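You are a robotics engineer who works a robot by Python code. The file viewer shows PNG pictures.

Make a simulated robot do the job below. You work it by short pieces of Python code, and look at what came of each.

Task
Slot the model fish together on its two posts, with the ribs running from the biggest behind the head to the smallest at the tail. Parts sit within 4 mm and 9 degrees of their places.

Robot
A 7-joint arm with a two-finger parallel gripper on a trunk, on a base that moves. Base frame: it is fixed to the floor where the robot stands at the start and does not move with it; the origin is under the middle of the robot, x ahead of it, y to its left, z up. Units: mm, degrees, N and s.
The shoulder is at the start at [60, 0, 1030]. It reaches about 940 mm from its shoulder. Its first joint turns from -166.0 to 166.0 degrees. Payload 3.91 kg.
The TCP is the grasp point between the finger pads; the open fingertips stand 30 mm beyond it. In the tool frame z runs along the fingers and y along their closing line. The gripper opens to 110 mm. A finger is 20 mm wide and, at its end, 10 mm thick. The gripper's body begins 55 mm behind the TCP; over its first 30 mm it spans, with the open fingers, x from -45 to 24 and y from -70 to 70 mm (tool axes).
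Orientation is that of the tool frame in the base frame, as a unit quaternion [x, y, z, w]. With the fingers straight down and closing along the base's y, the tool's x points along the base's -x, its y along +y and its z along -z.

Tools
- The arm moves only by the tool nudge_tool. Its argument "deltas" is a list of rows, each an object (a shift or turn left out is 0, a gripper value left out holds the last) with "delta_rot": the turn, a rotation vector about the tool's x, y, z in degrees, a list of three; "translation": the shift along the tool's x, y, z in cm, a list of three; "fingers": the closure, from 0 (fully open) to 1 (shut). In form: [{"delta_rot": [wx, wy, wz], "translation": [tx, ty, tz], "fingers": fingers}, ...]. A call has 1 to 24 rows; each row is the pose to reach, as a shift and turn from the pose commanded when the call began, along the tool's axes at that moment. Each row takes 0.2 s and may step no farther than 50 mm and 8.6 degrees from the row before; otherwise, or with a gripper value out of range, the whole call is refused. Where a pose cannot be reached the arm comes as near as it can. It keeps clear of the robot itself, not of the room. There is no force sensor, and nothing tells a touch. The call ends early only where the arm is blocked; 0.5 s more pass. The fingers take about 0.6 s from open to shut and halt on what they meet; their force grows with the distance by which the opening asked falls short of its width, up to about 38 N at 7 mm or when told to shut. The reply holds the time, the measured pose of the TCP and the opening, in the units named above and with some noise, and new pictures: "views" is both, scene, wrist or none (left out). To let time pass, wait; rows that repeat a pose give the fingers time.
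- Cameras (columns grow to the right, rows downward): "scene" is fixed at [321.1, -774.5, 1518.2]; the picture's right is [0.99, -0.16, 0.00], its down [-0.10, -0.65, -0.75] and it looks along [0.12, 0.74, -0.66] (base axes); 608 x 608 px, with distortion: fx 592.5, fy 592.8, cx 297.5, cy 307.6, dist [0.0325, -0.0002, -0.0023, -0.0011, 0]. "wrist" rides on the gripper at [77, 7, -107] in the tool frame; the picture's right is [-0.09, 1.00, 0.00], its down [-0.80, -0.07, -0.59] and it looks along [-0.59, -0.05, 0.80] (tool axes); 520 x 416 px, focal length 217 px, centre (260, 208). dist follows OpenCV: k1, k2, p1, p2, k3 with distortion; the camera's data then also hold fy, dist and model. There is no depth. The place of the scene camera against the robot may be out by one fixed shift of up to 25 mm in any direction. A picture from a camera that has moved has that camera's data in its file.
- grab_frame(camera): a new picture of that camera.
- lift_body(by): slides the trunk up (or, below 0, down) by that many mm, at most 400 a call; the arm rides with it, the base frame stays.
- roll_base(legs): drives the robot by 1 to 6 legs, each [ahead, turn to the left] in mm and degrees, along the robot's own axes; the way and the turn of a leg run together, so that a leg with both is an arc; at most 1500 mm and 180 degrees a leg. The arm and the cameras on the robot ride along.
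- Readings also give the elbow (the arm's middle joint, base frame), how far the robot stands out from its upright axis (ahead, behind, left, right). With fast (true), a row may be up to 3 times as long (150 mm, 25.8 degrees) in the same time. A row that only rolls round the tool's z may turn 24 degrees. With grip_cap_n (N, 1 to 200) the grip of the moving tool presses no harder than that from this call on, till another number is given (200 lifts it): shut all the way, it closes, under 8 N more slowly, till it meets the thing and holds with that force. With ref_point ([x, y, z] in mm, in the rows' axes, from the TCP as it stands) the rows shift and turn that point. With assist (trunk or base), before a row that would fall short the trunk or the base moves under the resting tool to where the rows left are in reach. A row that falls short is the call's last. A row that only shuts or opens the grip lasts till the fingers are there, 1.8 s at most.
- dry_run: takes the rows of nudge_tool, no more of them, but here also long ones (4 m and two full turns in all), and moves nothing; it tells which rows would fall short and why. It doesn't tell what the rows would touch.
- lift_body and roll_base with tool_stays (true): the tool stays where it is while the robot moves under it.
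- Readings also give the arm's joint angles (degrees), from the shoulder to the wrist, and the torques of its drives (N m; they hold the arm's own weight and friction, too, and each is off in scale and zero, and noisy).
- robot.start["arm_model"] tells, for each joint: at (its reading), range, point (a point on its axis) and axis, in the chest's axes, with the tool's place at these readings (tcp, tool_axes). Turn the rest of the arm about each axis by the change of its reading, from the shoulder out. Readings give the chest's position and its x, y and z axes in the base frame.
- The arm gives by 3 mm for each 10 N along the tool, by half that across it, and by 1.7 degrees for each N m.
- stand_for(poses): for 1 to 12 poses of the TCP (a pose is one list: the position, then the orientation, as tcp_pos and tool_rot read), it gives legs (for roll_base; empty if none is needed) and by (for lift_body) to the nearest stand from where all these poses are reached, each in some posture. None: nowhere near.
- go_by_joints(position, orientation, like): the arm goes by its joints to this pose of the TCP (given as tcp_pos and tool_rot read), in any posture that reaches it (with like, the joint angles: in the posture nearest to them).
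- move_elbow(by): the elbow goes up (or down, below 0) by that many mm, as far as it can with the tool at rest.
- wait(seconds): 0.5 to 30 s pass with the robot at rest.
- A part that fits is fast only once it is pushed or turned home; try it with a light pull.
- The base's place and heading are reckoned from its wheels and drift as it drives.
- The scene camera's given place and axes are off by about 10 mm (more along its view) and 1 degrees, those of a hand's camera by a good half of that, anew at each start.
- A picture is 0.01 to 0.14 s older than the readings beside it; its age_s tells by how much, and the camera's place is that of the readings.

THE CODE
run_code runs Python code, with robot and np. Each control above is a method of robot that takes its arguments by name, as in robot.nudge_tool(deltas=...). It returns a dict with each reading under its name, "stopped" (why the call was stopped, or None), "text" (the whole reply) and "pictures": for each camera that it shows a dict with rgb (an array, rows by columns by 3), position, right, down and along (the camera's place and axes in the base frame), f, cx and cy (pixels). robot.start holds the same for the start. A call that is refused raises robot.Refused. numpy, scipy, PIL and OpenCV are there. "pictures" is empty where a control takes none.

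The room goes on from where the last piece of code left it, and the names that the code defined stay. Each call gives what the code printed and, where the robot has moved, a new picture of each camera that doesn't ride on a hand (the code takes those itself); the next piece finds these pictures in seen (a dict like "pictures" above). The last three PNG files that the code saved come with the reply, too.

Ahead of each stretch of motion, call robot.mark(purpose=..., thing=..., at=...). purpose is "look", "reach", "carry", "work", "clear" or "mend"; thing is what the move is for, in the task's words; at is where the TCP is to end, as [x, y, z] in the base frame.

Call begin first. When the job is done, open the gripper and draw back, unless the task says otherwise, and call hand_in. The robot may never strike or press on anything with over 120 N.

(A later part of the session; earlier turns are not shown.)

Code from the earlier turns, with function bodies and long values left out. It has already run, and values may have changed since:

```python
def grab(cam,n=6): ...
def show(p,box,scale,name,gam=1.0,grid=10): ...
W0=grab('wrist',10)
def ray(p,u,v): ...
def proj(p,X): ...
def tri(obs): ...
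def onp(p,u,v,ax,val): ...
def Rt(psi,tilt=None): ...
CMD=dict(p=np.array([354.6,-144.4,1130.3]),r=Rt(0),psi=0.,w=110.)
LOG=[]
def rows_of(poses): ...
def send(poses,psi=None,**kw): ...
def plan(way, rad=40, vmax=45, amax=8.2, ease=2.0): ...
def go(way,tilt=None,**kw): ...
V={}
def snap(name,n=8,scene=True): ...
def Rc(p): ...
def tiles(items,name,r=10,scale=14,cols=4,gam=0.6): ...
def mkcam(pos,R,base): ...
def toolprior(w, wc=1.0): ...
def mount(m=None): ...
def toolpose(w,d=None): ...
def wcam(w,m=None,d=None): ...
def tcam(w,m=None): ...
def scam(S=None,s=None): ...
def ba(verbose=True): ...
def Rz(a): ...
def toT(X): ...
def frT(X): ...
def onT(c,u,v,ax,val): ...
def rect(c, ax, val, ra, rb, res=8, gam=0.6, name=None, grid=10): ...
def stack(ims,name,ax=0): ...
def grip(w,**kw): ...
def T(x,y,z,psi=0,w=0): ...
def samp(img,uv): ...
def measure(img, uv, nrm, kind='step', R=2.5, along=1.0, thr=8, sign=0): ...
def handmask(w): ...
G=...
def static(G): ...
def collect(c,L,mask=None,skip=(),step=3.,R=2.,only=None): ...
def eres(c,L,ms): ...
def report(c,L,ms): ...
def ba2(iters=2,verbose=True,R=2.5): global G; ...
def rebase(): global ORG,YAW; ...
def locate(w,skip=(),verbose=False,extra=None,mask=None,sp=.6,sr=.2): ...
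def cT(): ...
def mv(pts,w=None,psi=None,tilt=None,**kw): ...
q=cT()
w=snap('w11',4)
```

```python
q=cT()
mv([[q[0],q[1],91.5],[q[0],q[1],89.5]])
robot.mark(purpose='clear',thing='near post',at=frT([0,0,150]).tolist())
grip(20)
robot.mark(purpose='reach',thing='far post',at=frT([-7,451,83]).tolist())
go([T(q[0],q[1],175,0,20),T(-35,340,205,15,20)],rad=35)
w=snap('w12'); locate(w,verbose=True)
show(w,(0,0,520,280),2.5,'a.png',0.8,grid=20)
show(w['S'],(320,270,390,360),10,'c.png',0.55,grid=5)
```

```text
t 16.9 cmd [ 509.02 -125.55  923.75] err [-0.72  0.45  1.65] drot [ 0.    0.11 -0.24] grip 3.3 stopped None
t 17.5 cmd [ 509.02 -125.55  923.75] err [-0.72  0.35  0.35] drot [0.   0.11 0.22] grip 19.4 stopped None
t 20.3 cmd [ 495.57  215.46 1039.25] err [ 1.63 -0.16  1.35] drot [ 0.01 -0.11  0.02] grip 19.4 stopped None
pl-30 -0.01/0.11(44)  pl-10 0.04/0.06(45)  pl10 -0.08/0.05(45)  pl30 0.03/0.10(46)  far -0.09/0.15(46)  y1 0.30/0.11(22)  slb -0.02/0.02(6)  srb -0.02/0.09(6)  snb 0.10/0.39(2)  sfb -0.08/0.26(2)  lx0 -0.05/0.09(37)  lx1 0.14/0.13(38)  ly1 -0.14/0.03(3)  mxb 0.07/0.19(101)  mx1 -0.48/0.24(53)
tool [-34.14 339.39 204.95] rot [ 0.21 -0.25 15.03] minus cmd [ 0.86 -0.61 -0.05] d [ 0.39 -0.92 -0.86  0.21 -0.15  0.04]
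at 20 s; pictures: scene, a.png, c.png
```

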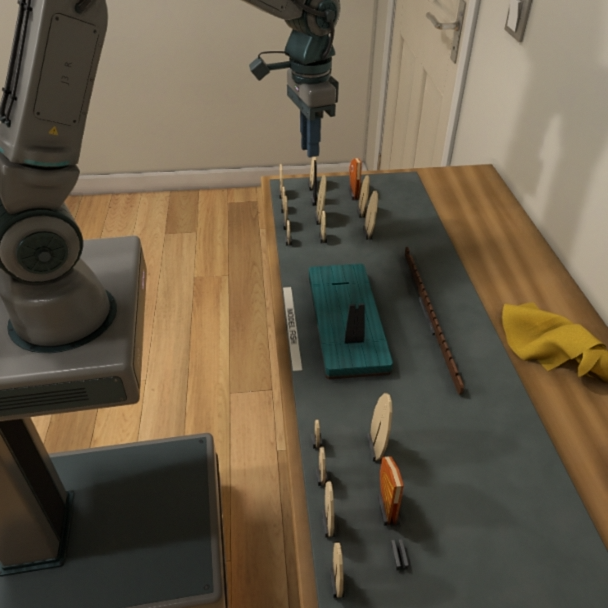

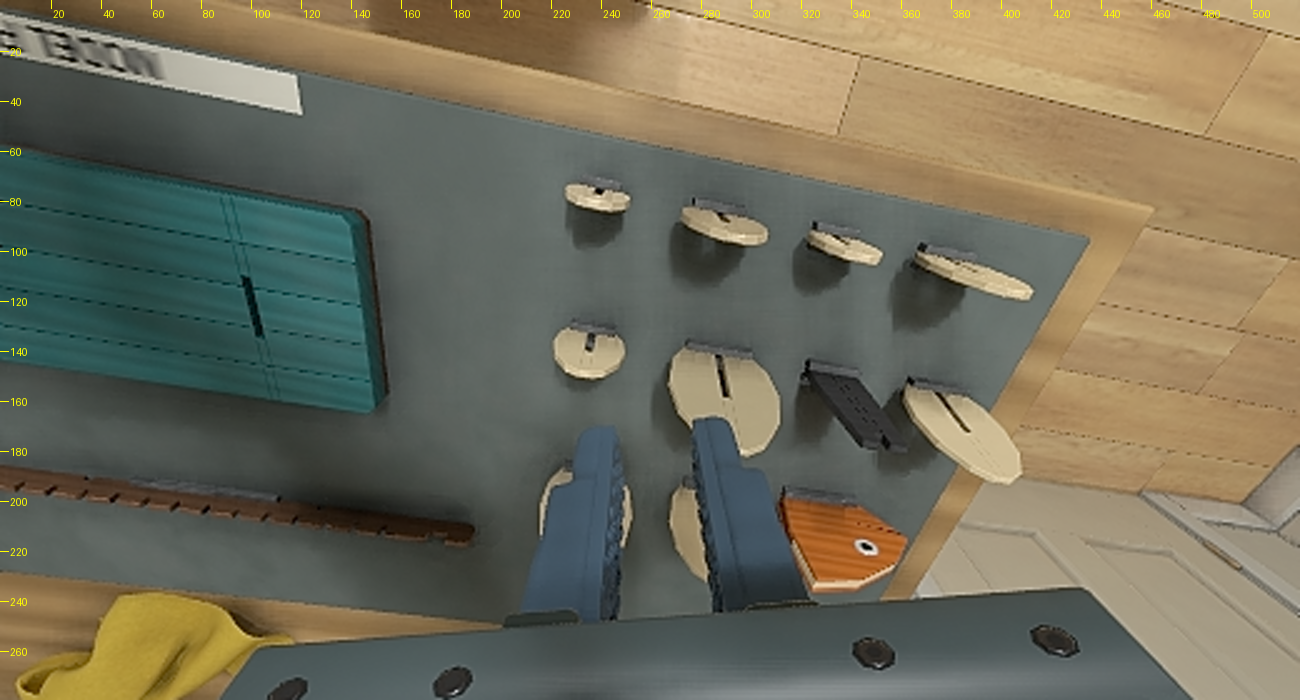

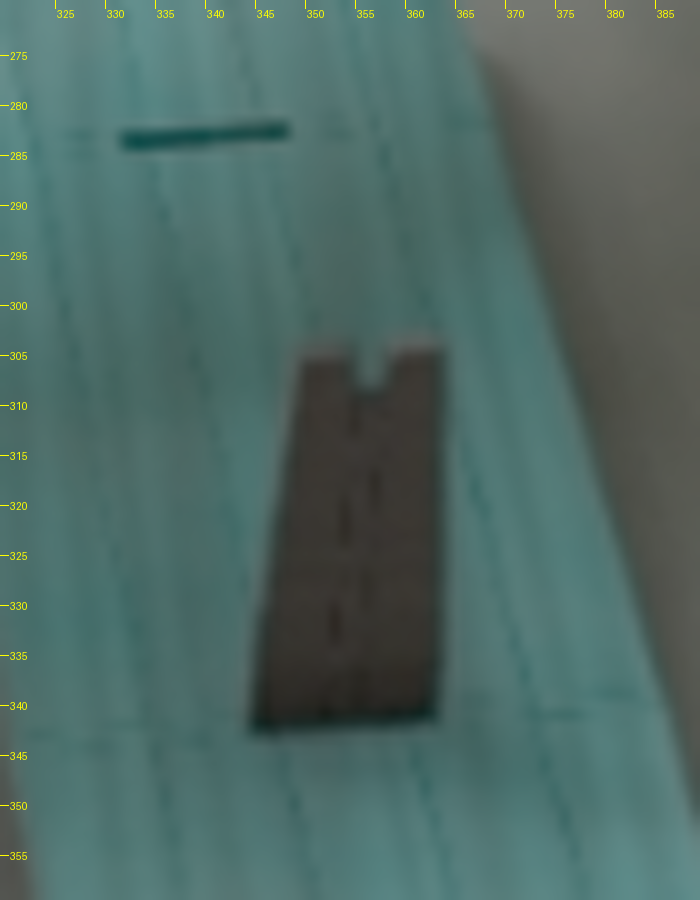

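```python
w=V['w12'];c12=wcam(w);cS=scam();c0=wcam(W0)
show(w,(310,135,380,190),14,'a.png',.5,grid=5)
stack([rect(c,0,-9,(300,560),(-10,110),4) for c in (c0,c12)],'b.png')
print(onT(cS,314.5,159.6,2,93.6),onT(cS,315,205,2,0))
print(onT(c12,434.5,95,2,0))
```

```text
[ -9.03 458.61  93.6 ] [ -9.11 437.66   0.  ]
[-98.95 558.66   0.  ]
at 20 s; pictures: a.png, b.png
```

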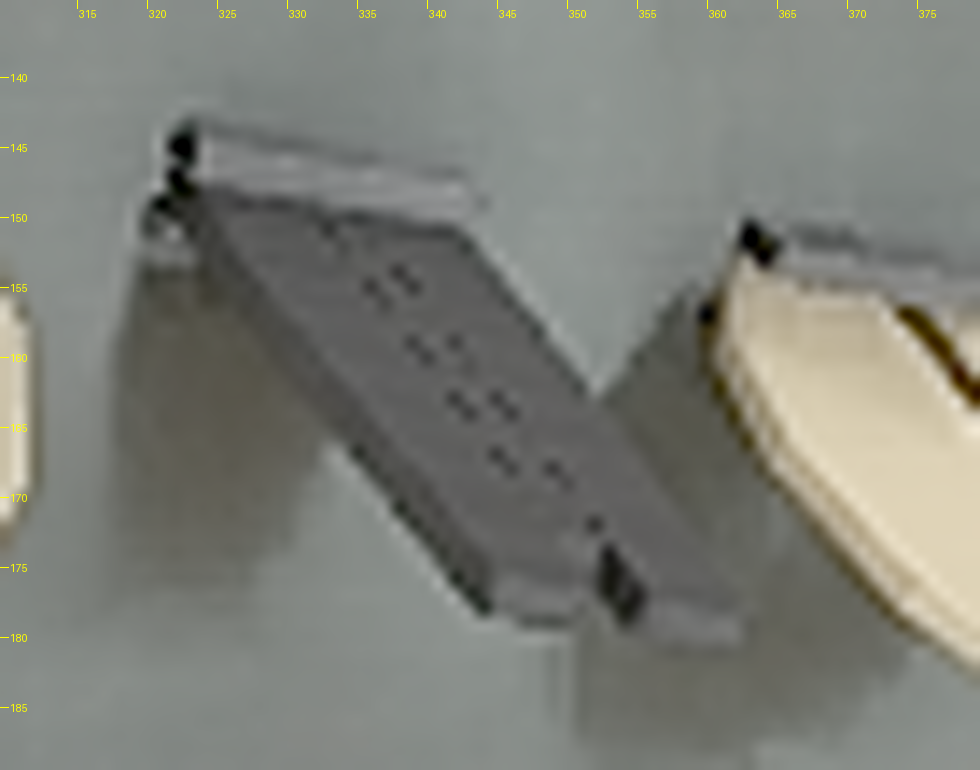

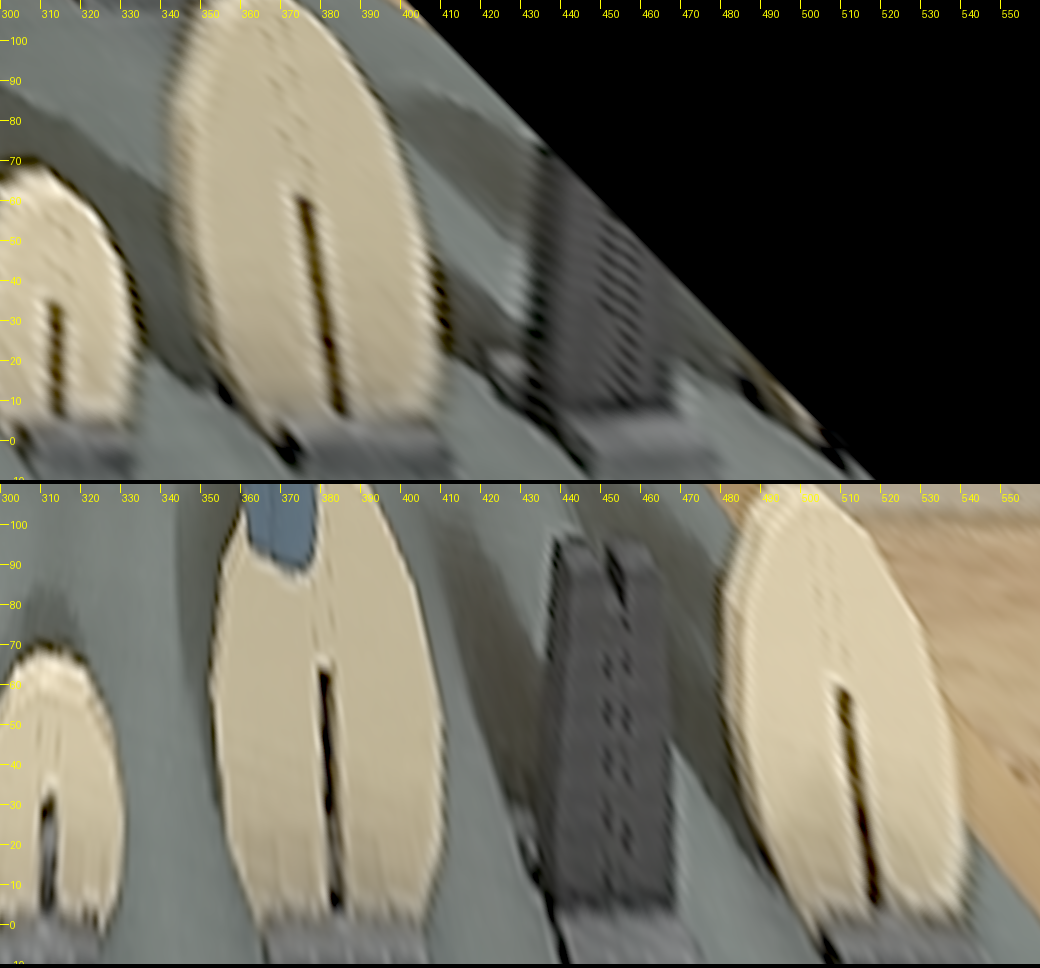

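```python
go([T(-8,453,160,90,22)])
w=snap('w13'); locate(w,verbose=True)
show(w,(0,0,520,280),2.5,'a.png',0.8,grid=20)
show(w,(230,95,290,180),11,'b.png',0.5,grid=5)
```

```text
t 23.1 cmd [529.72 326.51 994.25] err [-1.42 -0.41 -0.05] drot [ 0.33  0.15 -0.07] grip 21.8 stopped None
mxb 0.09/0.33(51)  mx1 -0.08/0.07(58)
tool [ -8.6  452.32 159.98] rot [ 0.22  0.3  -0.05] minus cmd [-0.6  -0.68 -0.02] d [-0.08  0.   -0.35  0.02  0.14  0.02]
at 23 s; pictures: scene, a.png, b.png
```

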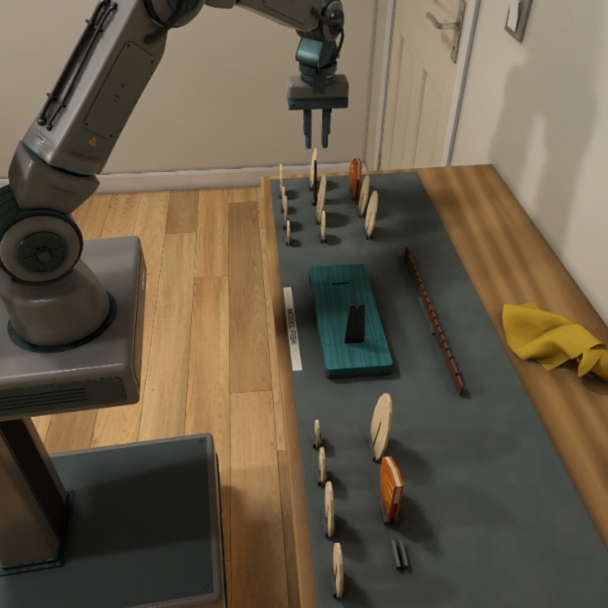

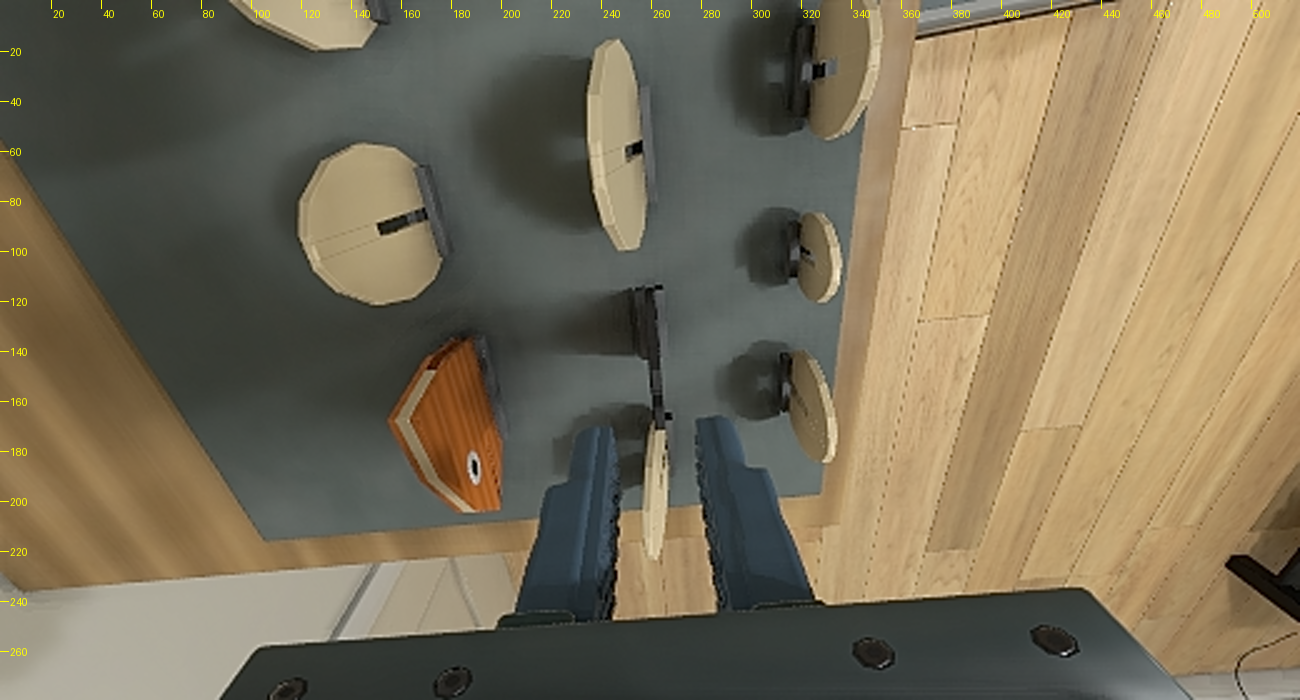

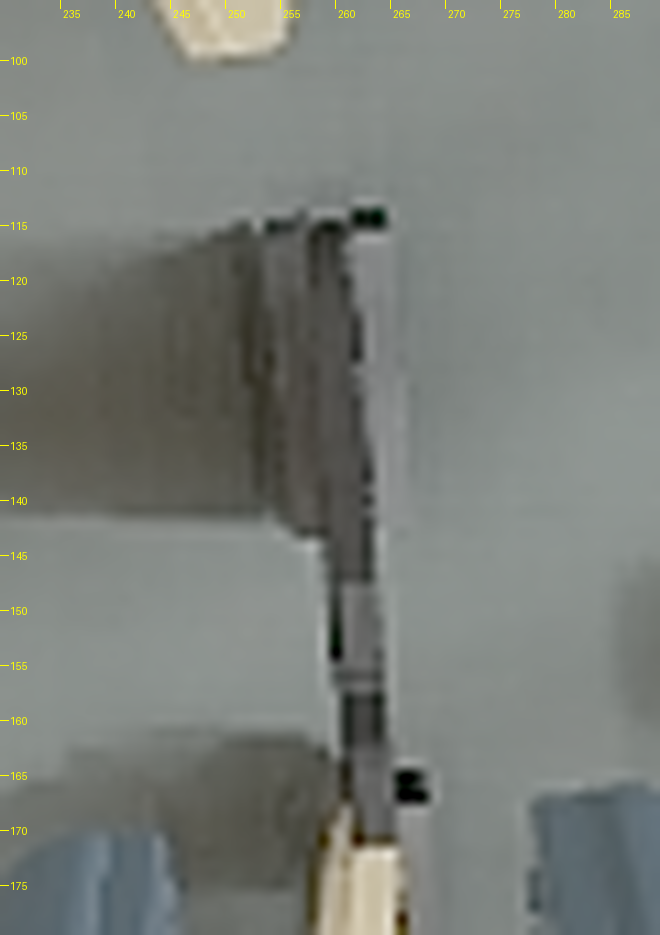

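```python
c=wcam(V['w13'])
a=onT(c,261.4,147.5,2,93.7);b=onT(c,263.3,171.3,2,93.7);print(a,b,onT(c,259.2,114.5,2,1))
print(toT(tri([(c,261.4,147.5),(c12,344.2,176.8)])[0]),toT(tri([(c,263.3,171.3),(c12,362,179.3)])[0]))
m=(a+b)/2+[.6,.6,0]
go([T(m[0],m[1],83,90,20)],vmax=30)
grip(0)
w=snap('w14',4)
show(w,(200,90,320,260),6,'a.png',0.55,grid=10)
```

```text
[-10.02 441.94  93.7 ] [ -9.83 463.27  93.7 ] [-10.05 438.18   1.  ]
[ -9.65 441.07  93.  ] [ -9.54 462.83  92.36]
t 24.7 cmd [528.42 326.8  917.25] err [-0.02  0.4   1.95] drot [ 0.16 -0.17 -0.15] grip 20.6 stopped None
t 25.3 cmd [528.42 326.8  917.25] err [1.28 0.   1.75] drot [ 0.01  0.16 -0.07] grip 3.4 stopped None
at 25 s; pictures: scene, a.png
```

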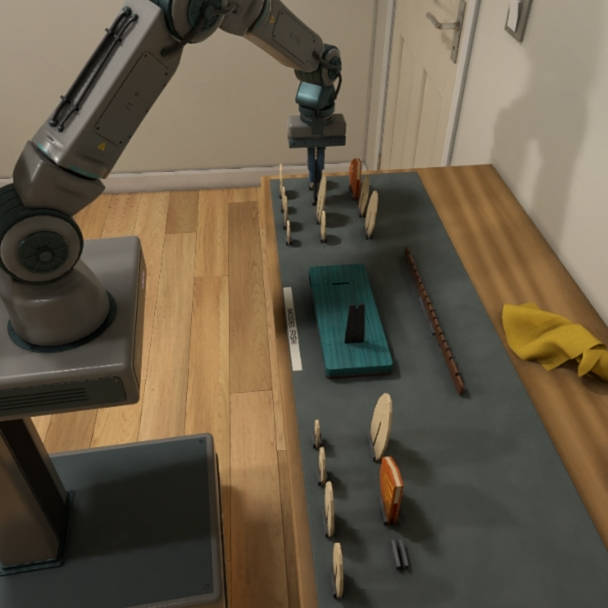

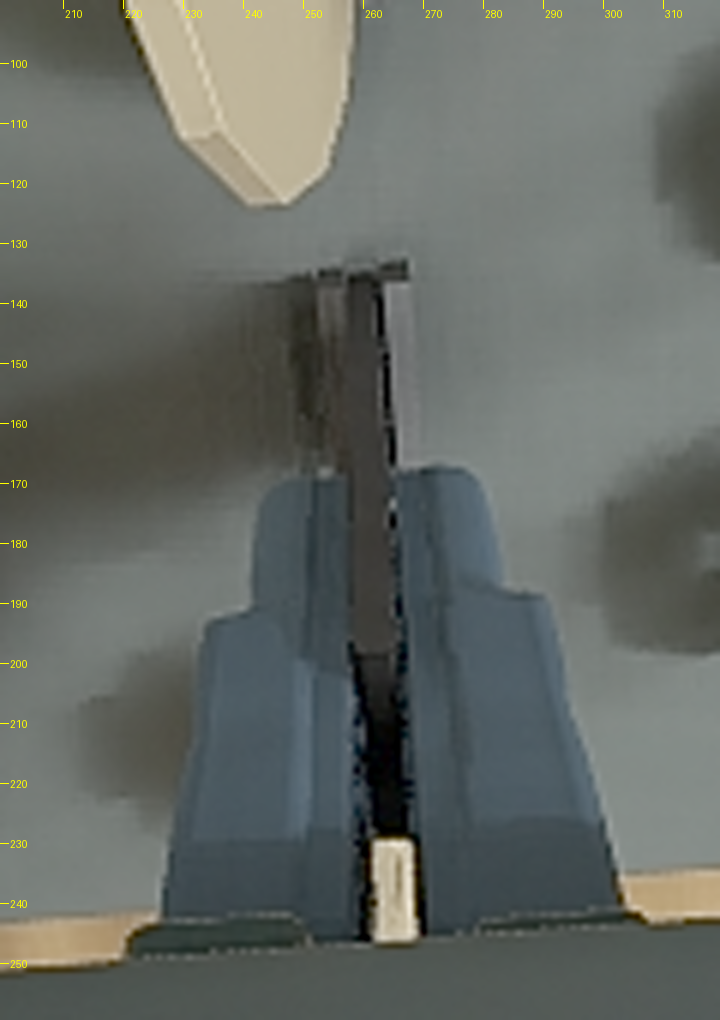

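```python
q=cT()
robot.mark(purpose='carry',thing='far post',at=frT([0,144,91]).tolist())
go([T(q[0],q[1],125,90),T(q[0],q[1],220,90),T(0,235,215,25),T(0,144.3,170,0),T(0,144.3,112,0)],rad=[5,35,60,35])
w=snap('w15'); locate(w,('slb','srb','sfb','sla','sra','sna','sfa'),True)
stack([show(w,(250,124,272,152),26,None,0.5,grid=2),show(w['S'],(326,262,356,290),26,None,0.5,grid=2)],'a.png',1)
show(w,(0,0,520,280),2.5,'b.png',0.8,grid=20)
for v in range(130,150,1): print(v,w['rgb'][v,253:268,1].round().astype(int), w['rgb'][v,253:268,0].round().astype(int))
```

```text
t 29.1 cmd [518.02  17.93 946.25] err [ 1.18  0.07 -0.15] drot [ 0.    0.11 -0.01] grip 3.4 stopped None
pl-30 0.04/0.17(93)  pl-10 0.13/0.18(81)  pl10 -0.05/0.15(66)  pl30 0.04/0.24(56)  far -0.19/0.16(45)  y1 0.24/0.20(31)  y0 0.08/0.04(7)  snb 0.27/0.09(2)  lx0 -0.24/0.19(84)  lx1 0.12/0.19(81)  ly0 -0.14/0.03(5)  ly1 -0.03/0.02(5)  mxa -0.71/0.25(2)
tool [  0.98 143.49 110.26] rot [ 0.18 -0.05  0.03] minus cmd [ 0.98 -0.81 -1.74] d [ 0.38 -1.13 -1.33  0.11 -0.11  0.05]
130 [79 79 79 81 59 84 81 81 86 55 86 80 79 80 81] [36 36 36 37 15 40 38 38 43 11 43 38 38 38 39]
131 [81 81 80 82 56 86 83 83 86 62 82 80 80 80 82] [36 37 35 38 11 42 39 39 42 18 39 36 38 38 40]
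132 [81 82 80 85 54 92 90 95 98 81 82 80 80 80 82] [36 37 36 41 10 50 50 55 58 40 39 37 37 37 39]
133 [79 79 78 82 64 52 45 37 18 26 87 79 79 79 81] [35 35 34 39 24 19 16 10  0  0 48 37 36 37 39]
134 [78 78 78 80 75  4  0  1  1 17 86 75 76 77 80] [37 37 36 40 43  0  0  0  0  0 52 36 36 36 38]
135 [71 71 73 75 58 13 18 26 26  2 84 74 72 72 76] [32 32 34 40 33  0 13 23 18  0 54 37 34 34 36]
136 [69 69 72 77 32 23 25 25 26  1 80 70 70 71 73] [32 33 36 47 13 15 23 24 21  0 52 35 33 34 35]
137 [64 64 63 73 30 22 24 24 28  3 72 70 70 70 73] [29 29 29 45 14 17 23 23 24  0 46 36 35 35 37]
138 [66 66 64 70 31 24 26 26 28  0 52 54 51 58 30] [32 31 31 43 16 20 25 25 25  0 26 20 14 22  0]
139 [45 51 47 58 27 25 25 25 30  1 68 76 76 82 85] [ 9 15 12 31 12 20 25 25 27  0 42 41 38 43 46]
140 [80 78 75 74 28 24 25 25 31  8 62 71 71 71 74] [41 40 39 46 13 19 25 25 28  0 36 36 33 31 33]
141 [70 65 56 64 27 25 25 25 28  0 49 73 72 71 73] [30 27 22 38 13 20 25 26 27  0 25 40 34 32 34]
142 [67 61 53 58 26 27 26 27 29 11 42 74 70 70 72] [29 27 22 34 13 23 26 27 28  2 20 42 33 33 33]
143 [62 53 45 51 25 28 27 27 30 17 32 73 69 70 71] [27 22 18 29 14 25 28 28 29  8 12 42 34 34 33]
144 [60 50 43 48 30 26 26 26 28 23 28 71 65 66 69] [28 21 18 28 19 23 26 26 27 16  9 42 32 31 32]
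145 [61 44 42 45 29 26 26 26 28 17 11 71 64 66 68] [30 18 19 26 18 23 25 26 28 12  0 44 32 32 32]
146 [60 42 42 42 30 30 26 25 26 28  9 72 65 65 68] [30 17 20 25 19 26 26 26 26 24  0 46 33 31 33]
147 [55 37 39 39 33 28 29 28 28 37  8 73 68 66 65] [27 14 19 23 24 26 29 29 29 34  0 47 35 32 30]
148 [52 38 37 37 32 29 27 27 28 38  0 73 67 67 66] [26 16 18 22 23 27 28 28 28 35  0 48 33 32 31]
149 [45 34 36 36 28 28 27 27 27 30  5 71 67 68 69] [20 13 18 21 20 26 28 28 28 28  0 45 32 31 32]
at 29 s; pictures: scene, a.png, b.png
```

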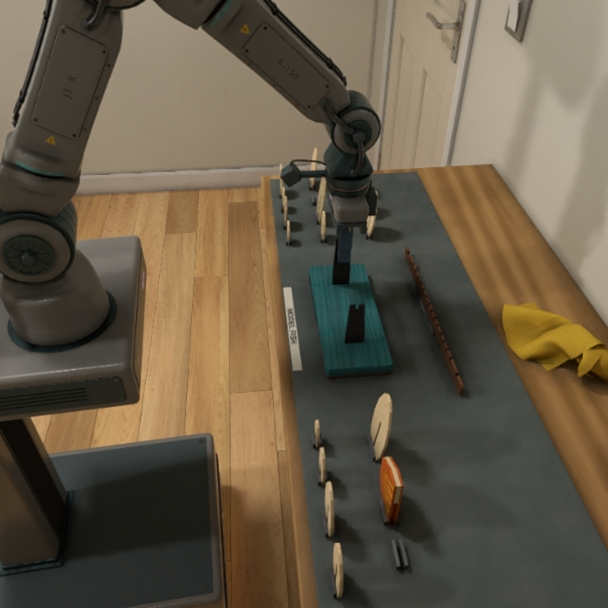

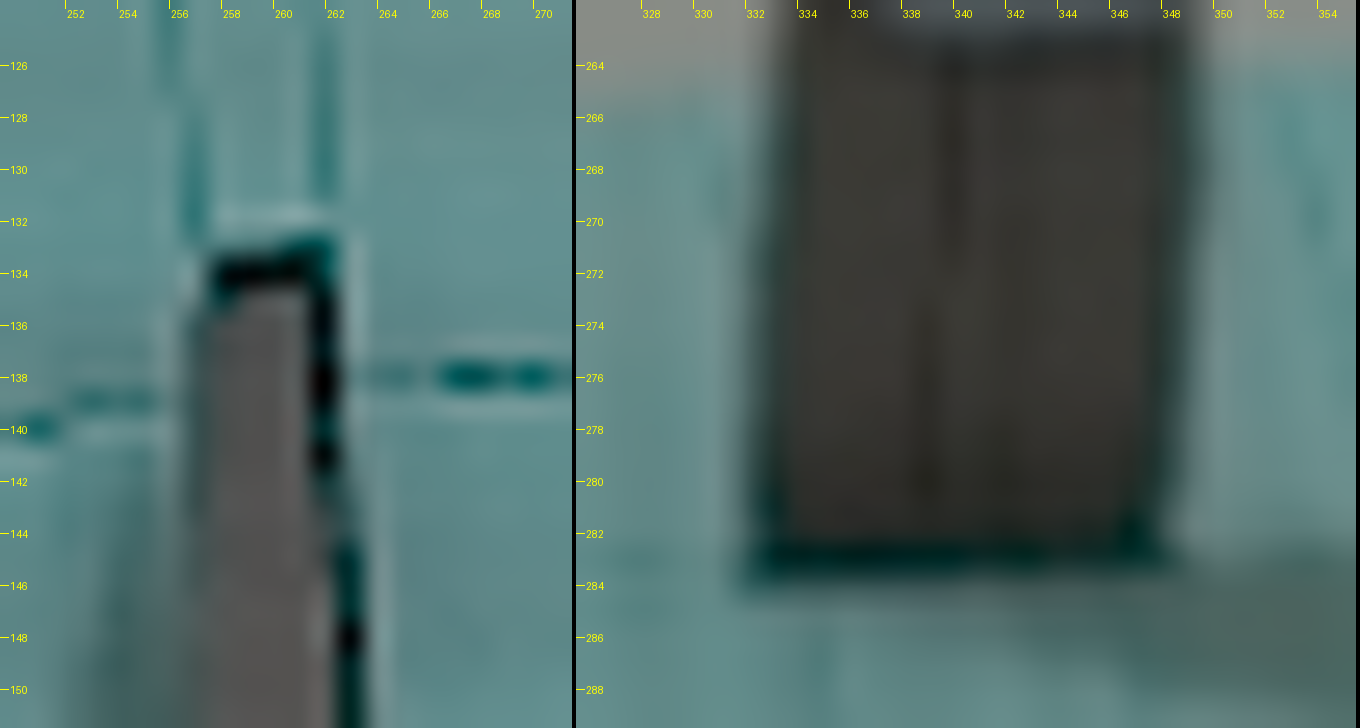

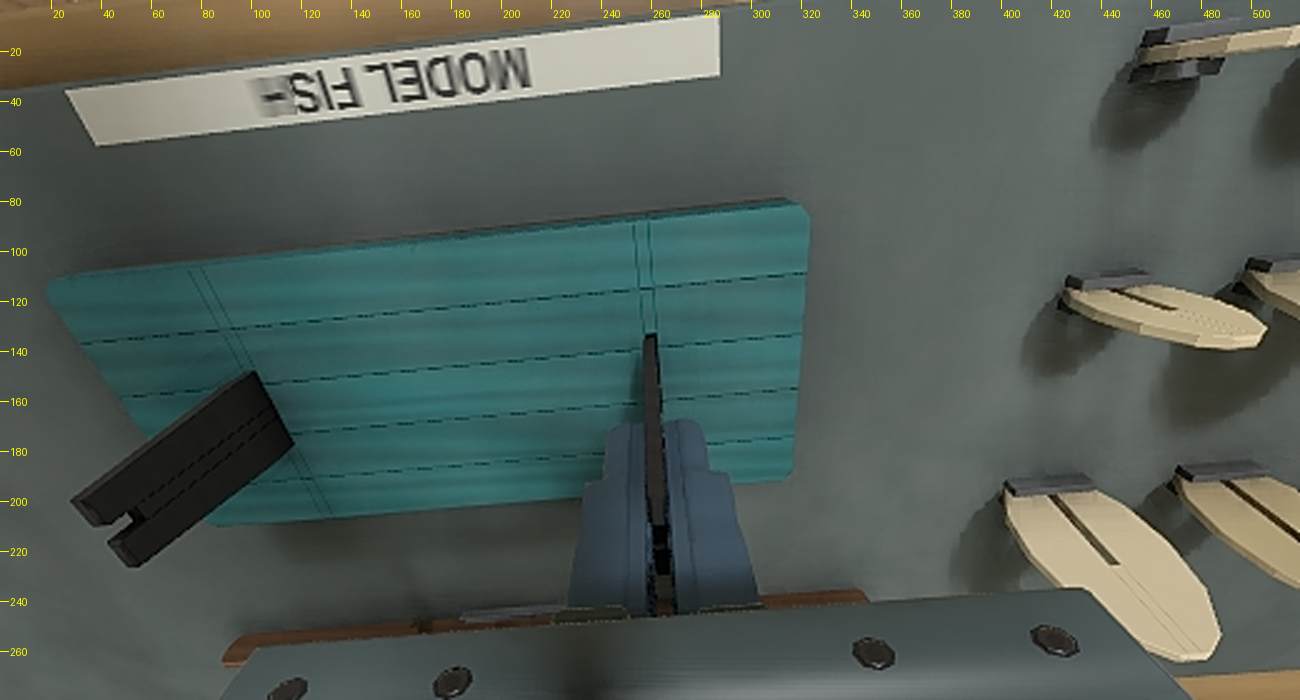

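```python
w=V['w15'];c=wcam(w);cs=scam(w['S'])
for z in(26.5,27.5,28.5): print(z,onT(c,256.9,134.9,2,z),onT(c,261.4,134.5,2,z))
print('slot',onT(c,257.4,133.3,2,G['zb']),onT(c,262.4,132.7,2,G['zb']))
print(onT(cs,332.3,276,1,143.5),onT(cs,349.0,276,1,141.5), onT(cS,331.4,283.6,2,G['zb']),onT(cS,348.4,282.4,2,G['zb']))
c5=wcam(V['w5']);print('first post at this stage',onT(c5,257.1,136.6,2,26.3),onT(c5,261.6,136.4,2,26.3),onT(scam(),345.2,334,1,1.8),onT(scam(),363.7,334,1,-2.2))
```

```text
26.5 [-14.49 141.65  26.5 ] [-14.46 145.53  26.5 ]
27.5 [-14.8  141.67  27.5 ] [-14.78 145.54  27.5 ]
28.5 [-15.12 141.7   28.5 ] [-15.09 145.54  28.5 ]
slot [-14.98 142.15  23.84] [-15.09 146.52  23.84]
[-14.2  143.5   41.05] [ 14.23 141.5   40.35] [-15.07 144.3   23.84] [ 14.55 144.59  23.84]
first post at this stage [-14.76  -2.19  26.3 ] [-14.55   1.67  26.3 ] [-13.9    1.8   40.05] [13.85 -2.2  41.23]
at 29 s; pictures: none, as the robot has not moved
```

```python
robot.mark(purpose='work',thing='far post',at=frT([0,144,91]).tolist())
q=cT()+[0,.6,0]
mv([q+[0,0,-1.5],q+[0,0,-5],q+[0,0,-9.5]])
r=CMD['res'];print(r['joint torques'],LOG[-2][2]['joint torques'])
ez=r['tcp_pos'][2]-CMD['p'][2]
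if ez<2.5:
    mv([[q[0],q[1],z] for z in(97,92,88.5)]);print(CMD['res']['joint torques'])
w=snap('w16',4); locate(w,('slb','srb','sfb','snb','sla','sra','sna','sfa'),sp=3,sr=.4)
stack([show(w,(245,120,280,230),8,None,0.5,grid=5),show(w['S'],(315,240,365,290),16,None,0.5,grid=5)],'a.png',1)
```

```text
t 30.2 cmd [518.05  18.53 936.75] err [0.85 0.67 0.85] drot [ 0.    0.   -0.01] grip 3.4 stopped None
[-0.41, -17.73, 0.06, -5.98, 0.1, 0.25, 0.07] [-0.32, -17.72, -0.17, -6.55, -0.04, 0.03, 0.03]
t 31.1 cmd [518.05  18.53 922.75] err [-0.05  0.17  4.35] drot [ 0.11 -0.12  0.11] grip 3.4 stopped None
[-0.38, -12.76, -0.22, -3.65, 0.04, -0.26, 0.05]
tool [  0.91 144.23  91.11] rot [ 0.13 -0.11 -0.23] minus cmd [ 0.91 -0.67  2.61] d [ 1.43 -1.08 -0.36  0.04 -0.03 -0.24]
at 31 s; pictures: scene, a.png
```

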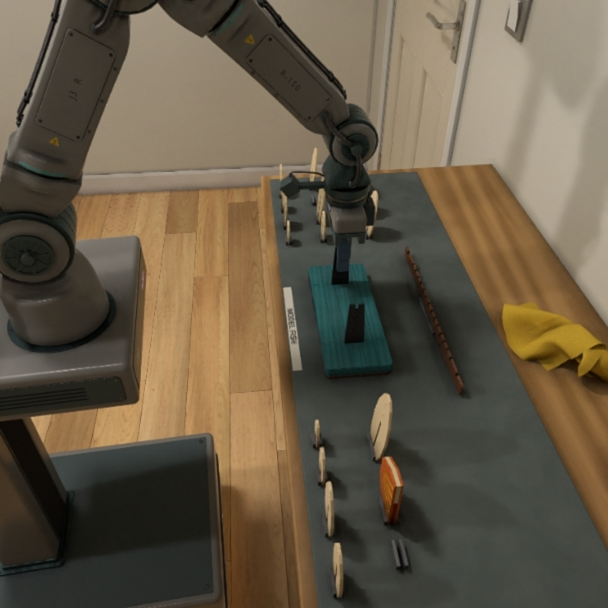

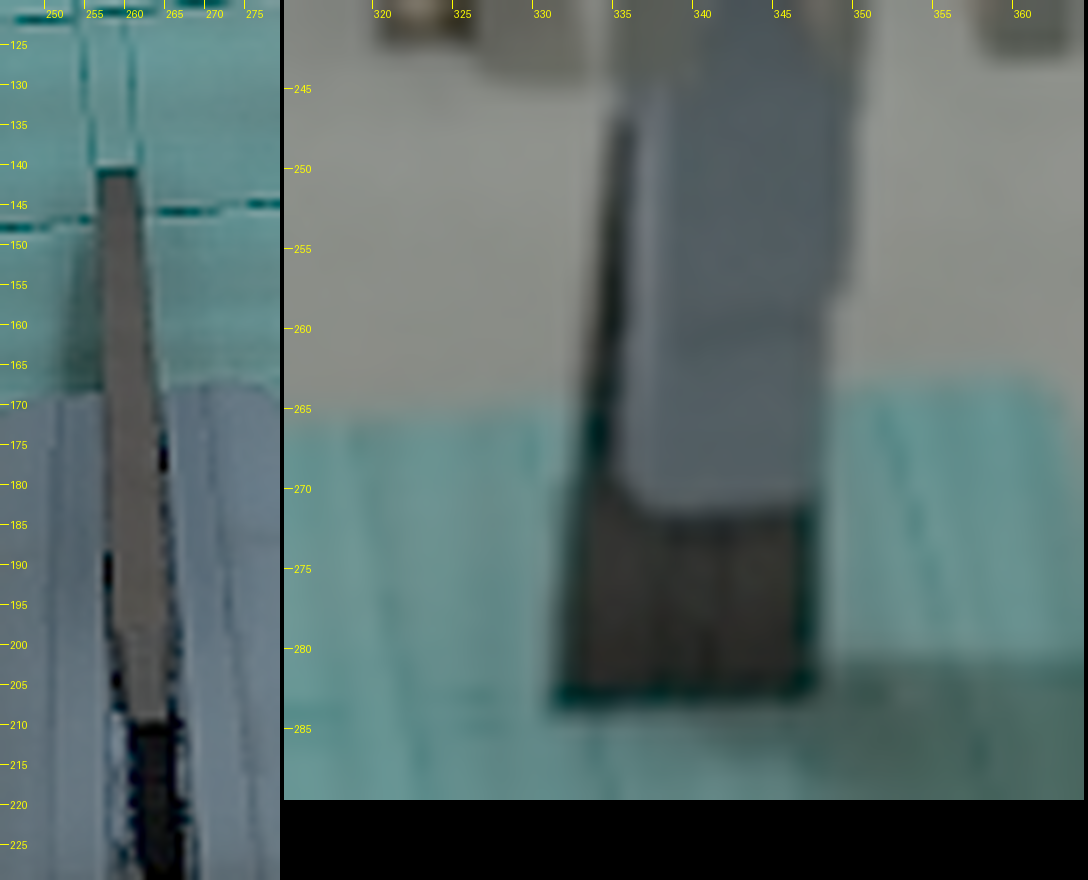

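```python
stack([rect(wcam(V[k]),0,136.3,(-110,260),(-10,35),3.5) for k in ('w0','w1','w4','w12','w15')],'a.png')
stack([rect(scam(),2,z,(-110,260),(120,160),3.5) for z in (0,20,22)]+[rect(wcam(V[k]),2,21,(-110,260),(110,150),3.5) for k in ('w0','w1','w12')],'b.png')
stack([rect(wcam(V['w15']),1,2,(-25,25),(20,110),10,.4),rect(wcam(V['w16']),1,2,(-25,25),(20,110),10,.4),rect(scam(V['w12']['S']),1,-2,(-25,25),(20,110),10,.5)],'c.png',1)
```

```text
at 31 s; pictures: a.png, b.png, c.png
```

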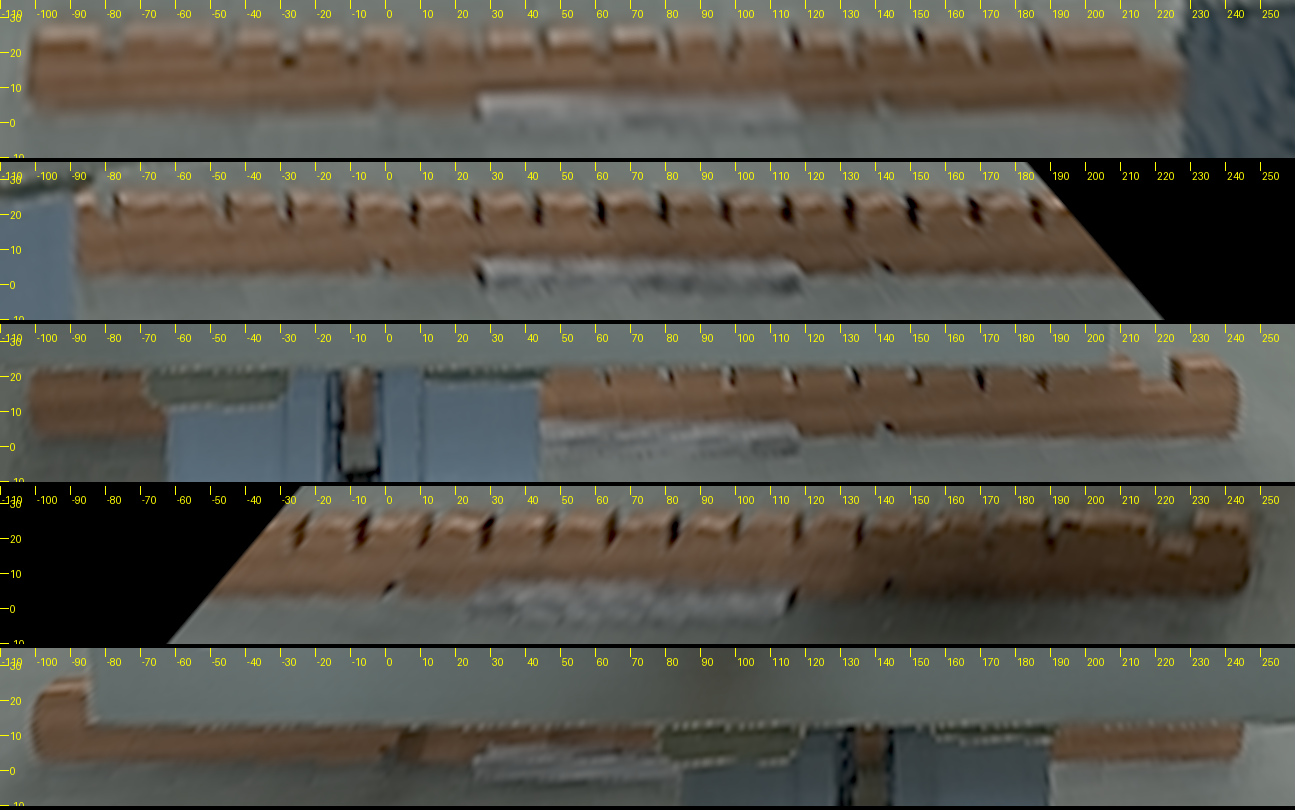

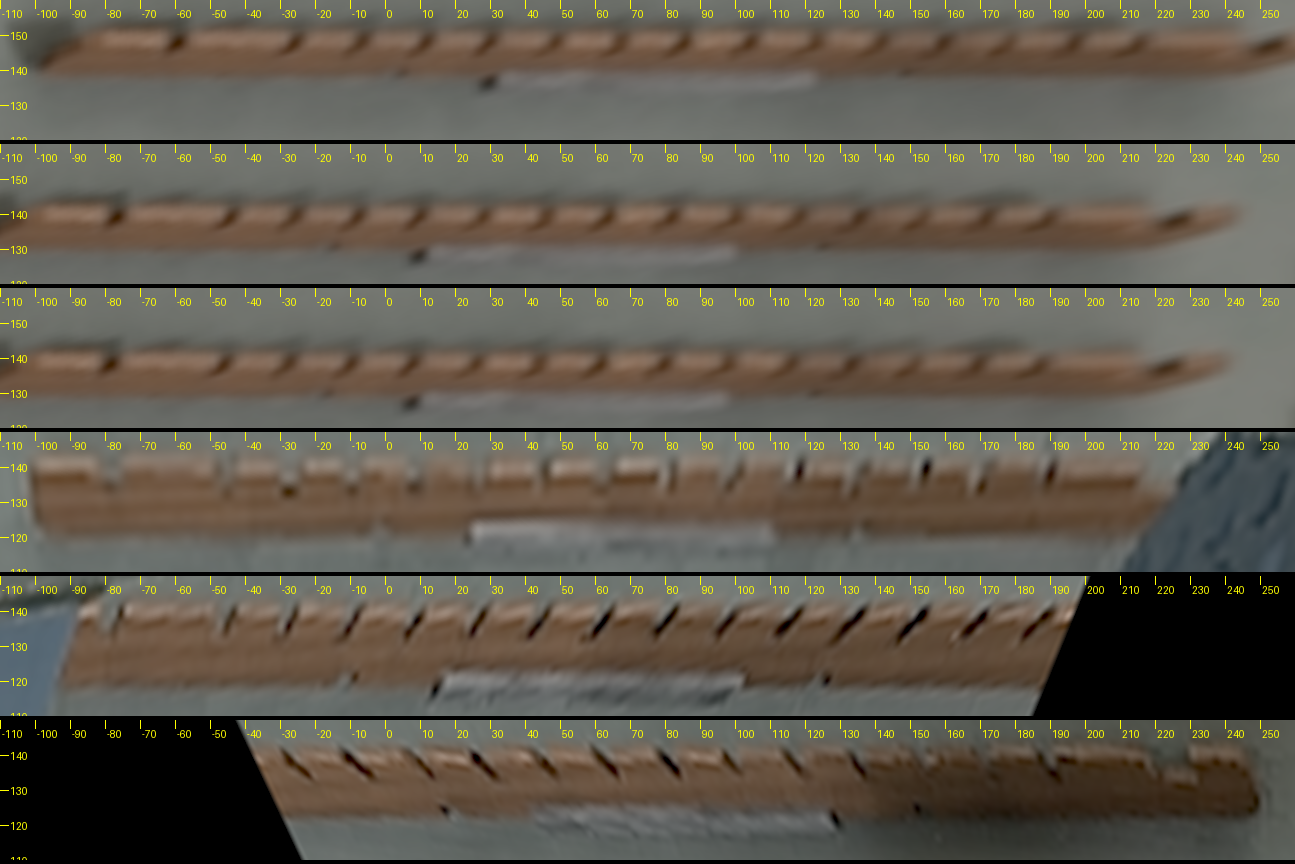

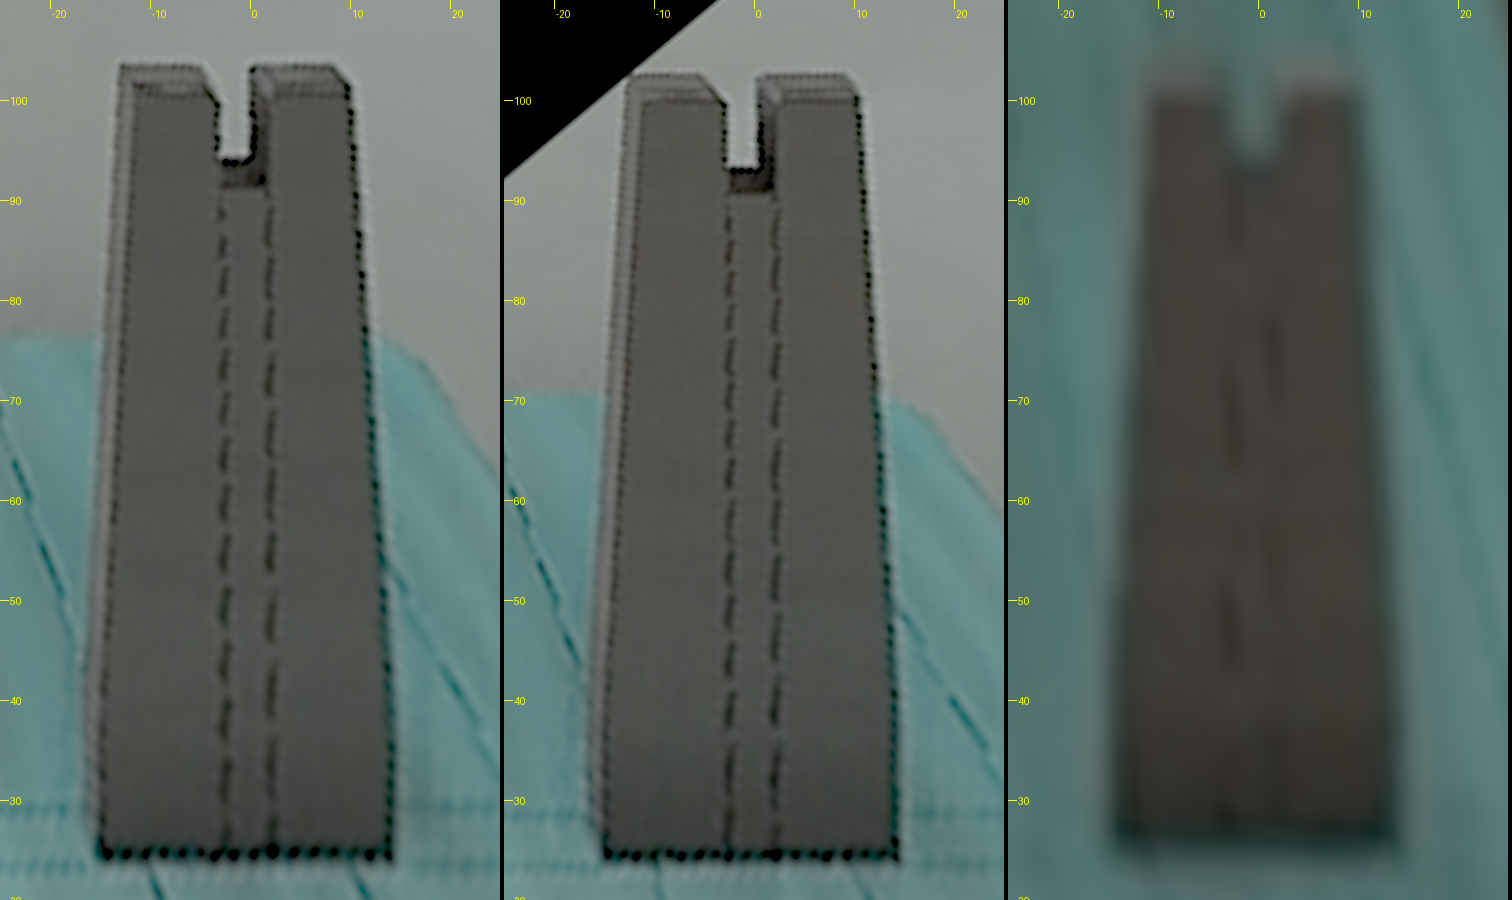

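```python
q=cT()
robot.mark(purpose='clear',thing='far post',at=frT([0,144,150]).tolist())
send([(frT([q[0],q[1],92]),CMD['r'],0),(frT([q[0],q[1],92]),CMD['r'],20)])
robot.mark(purpose='reach',thing='spine',at=frT([140.5,72,40]).tolist())
go([T(q[0],q[1],140,0,20),T(q[0],q[1],170,0,20),T(140.5,72,150,-75,20),T(140.5,72,80,-90,20)],rad=[3,25,50])
w=snap('w17'); locate(w,('slb','srb','sfb','snb','sla','sra','sna','sfa'),True)
show(w,(0,0,520,280),2.5,'b.png',0.8,grid=20)
rect(wcam(w),2,20,(40,190),(125,155),8,name='a.png')
```

```text
t 31.8 cmd [518.05  18.53 926.25] err [-0.15  0.27  0.55] drot [ 0.11 -0.12  0.11] grip 19.6 stopped None
t 35.3 cmd [653.62 -63.19 914.25] err [-0.12 -0.21  2.35] drot [ 0.09  0.24 -0.31] grip 19.6 stopped None
pl-30 0.09/0.05(56)  pl-10 0.13/0.04(67)  pl10 0.02/0.04(86)  pl30 0.13/0.06(89)  far -0.22/0.06(86)  lx0 -0.13/0.19(32)  lx1 -0.08/0.19(39)  ly0 -0.04/0.31(2)  mx1 -0.08/0.20(74)
tool [141.36  72.28  79.04] rot [-0.05  0.15 -0.26] minus cmd [ 0.86  0.28 -0.96] d [ 1.06  0.07 -2.15 -0.07  0.01 -0.07]
at 35 s; pictures: scene, b.png, a.png
```

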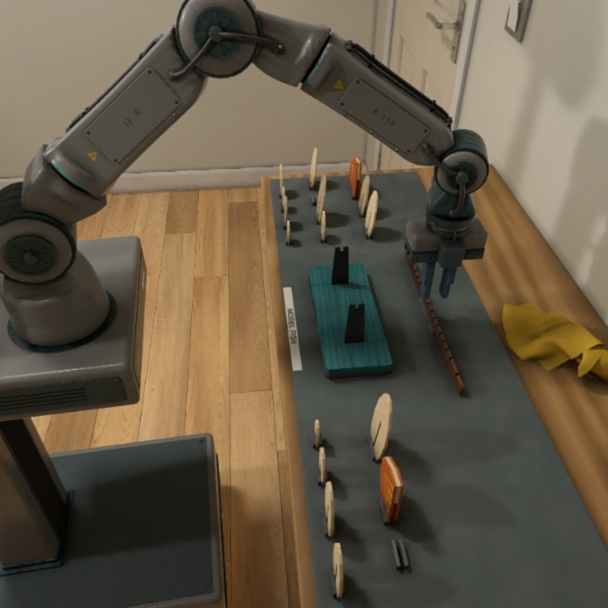

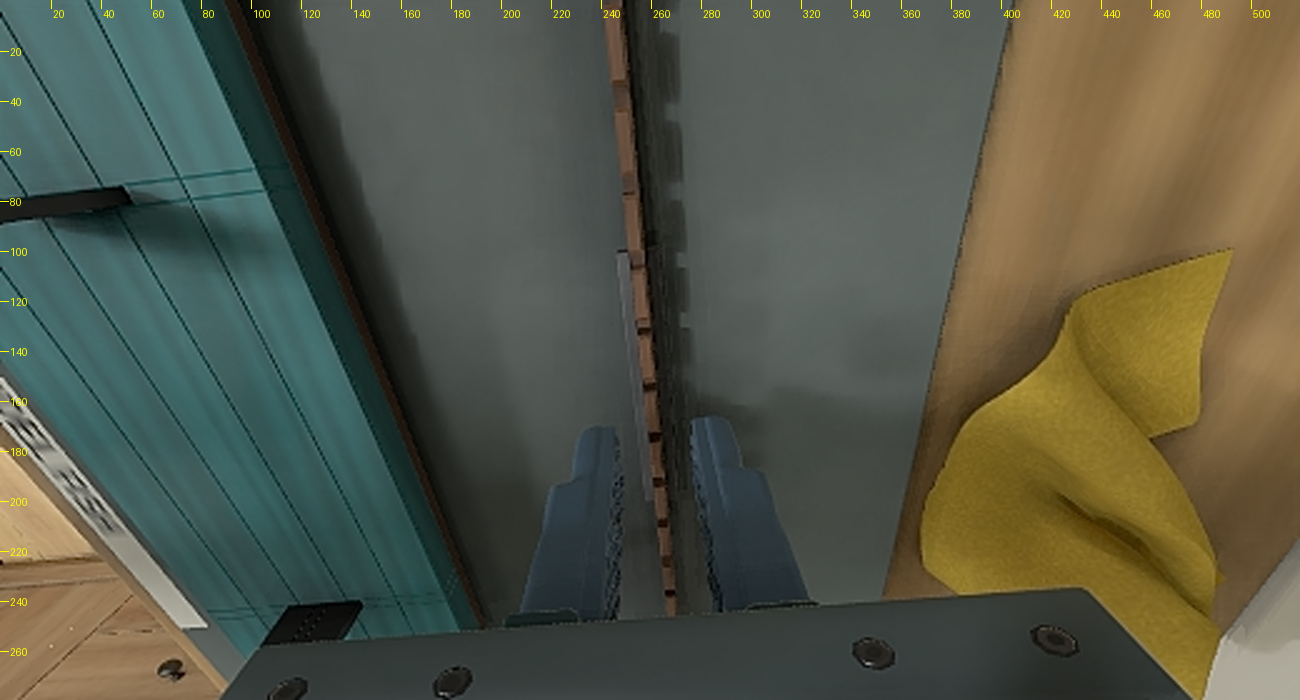

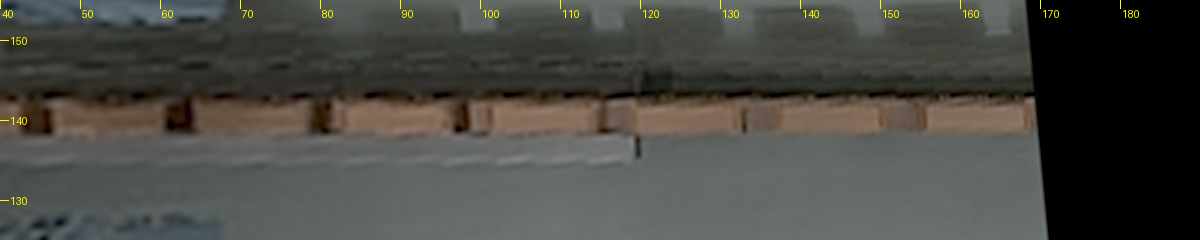

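```python
go([T(139.7,72,39.7,-90,18)],vmax=25)
grip(0)
w=snap('w18',4); locate(w,('slb','srb','sfb','snb','sla','sra','sna','sfa'))
show(w,(215,0,305,250),4.5,'b.png',0.6,grid=10)
```

```text
t 36.7 cmd [652.82 -63.14 873.95] err [ 0.18 -1.06 -1.25] drot [ 0.    0.   -0.07] grip 18.5 stopped None
t 37.3 cmd [652.82 -63.14 873.95] err [ 0.28 -1.06 -1.35] drot [ 0.    0.   -0.07] grip 3.2 stopped None
tool [140.44  71.76  37.93] rot [-0.28 -0.    0.  ] minus cmd [ 0.74 -0.24 -1.77] d [ 0.39 -0.03 -1.5  -0.25  0.    0.04]
at 37 s; pictures: scene, b.png
```

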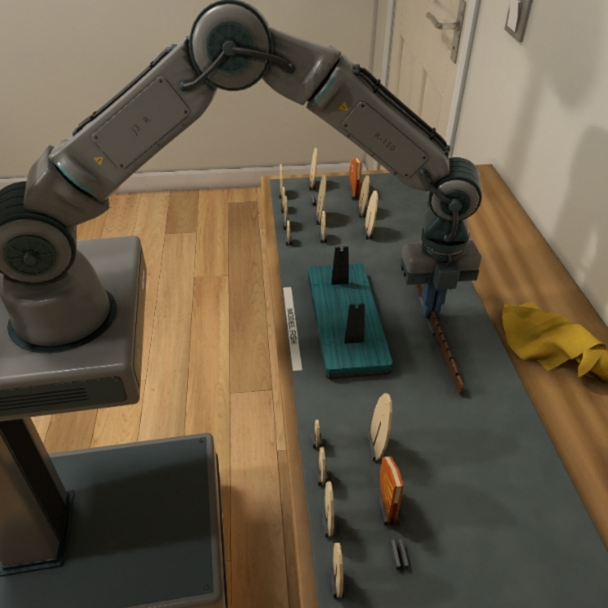

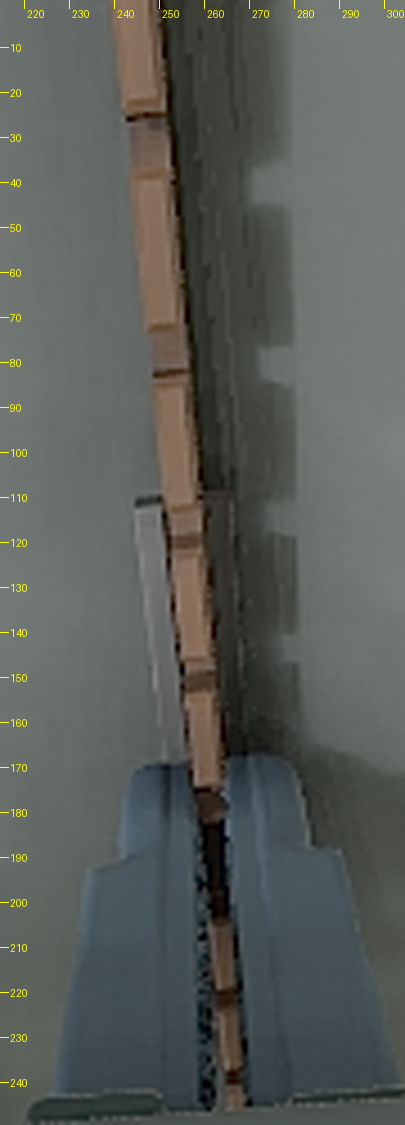

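```python
robot.mark(purpose='carry',thing='spine',at=frT([0,72,126]).tolist())
go([T(139.7,72,60,-90),T(139.7,72,170,-90),T(-.8,72,170,-90),T(-.8,72,143.5,-90)],rad=[3,70,22],vmax=35)
w=snap('w19'); locate(w,('slb','srb','sfb','snb','sla','sra','sna','sfa'),True)
show(w,(0,0,520,280),2.5,'b.png',0.8,grid=20)
show(w,(215,0,305,120),9,'a.png',0.5,grid=10)
show(w['S'],(320,200,390,370),6,'c.png',0.6,grid=10)
```

```text
t 39.8 cmd [512.61 -54.17 977.75] err [-0.31  0.37  0.35] drot [-0.08  0.08 -0.07] grip 3.2 stopped None
pl-30 0.20/0.05(58)  pl-10 0.20/0.12(52)  pl10 0.04/0.21(49)  pl30 0.16/0.37(58)  far -0.47/0.16(64)  lx0 -0.21/0.29(62)  lx1 -0.12/0.24(62)  ly0 -0.51/0.01(2)  ly1 0.06/0.20(3)  mxa -0.44/0.03(9)  mx1 -0.73/0.45(59)
tool [  1.74  71.97 142.43] rot [ 0.    0.11 -0.19] minus cmd [ 2.54 -0.03 -1.07] d [ 2.16 -0.92 -0.99  0.05  0.11 -0.12]
at 40 s; pictures: scene, b.png, a.png, c.png
```

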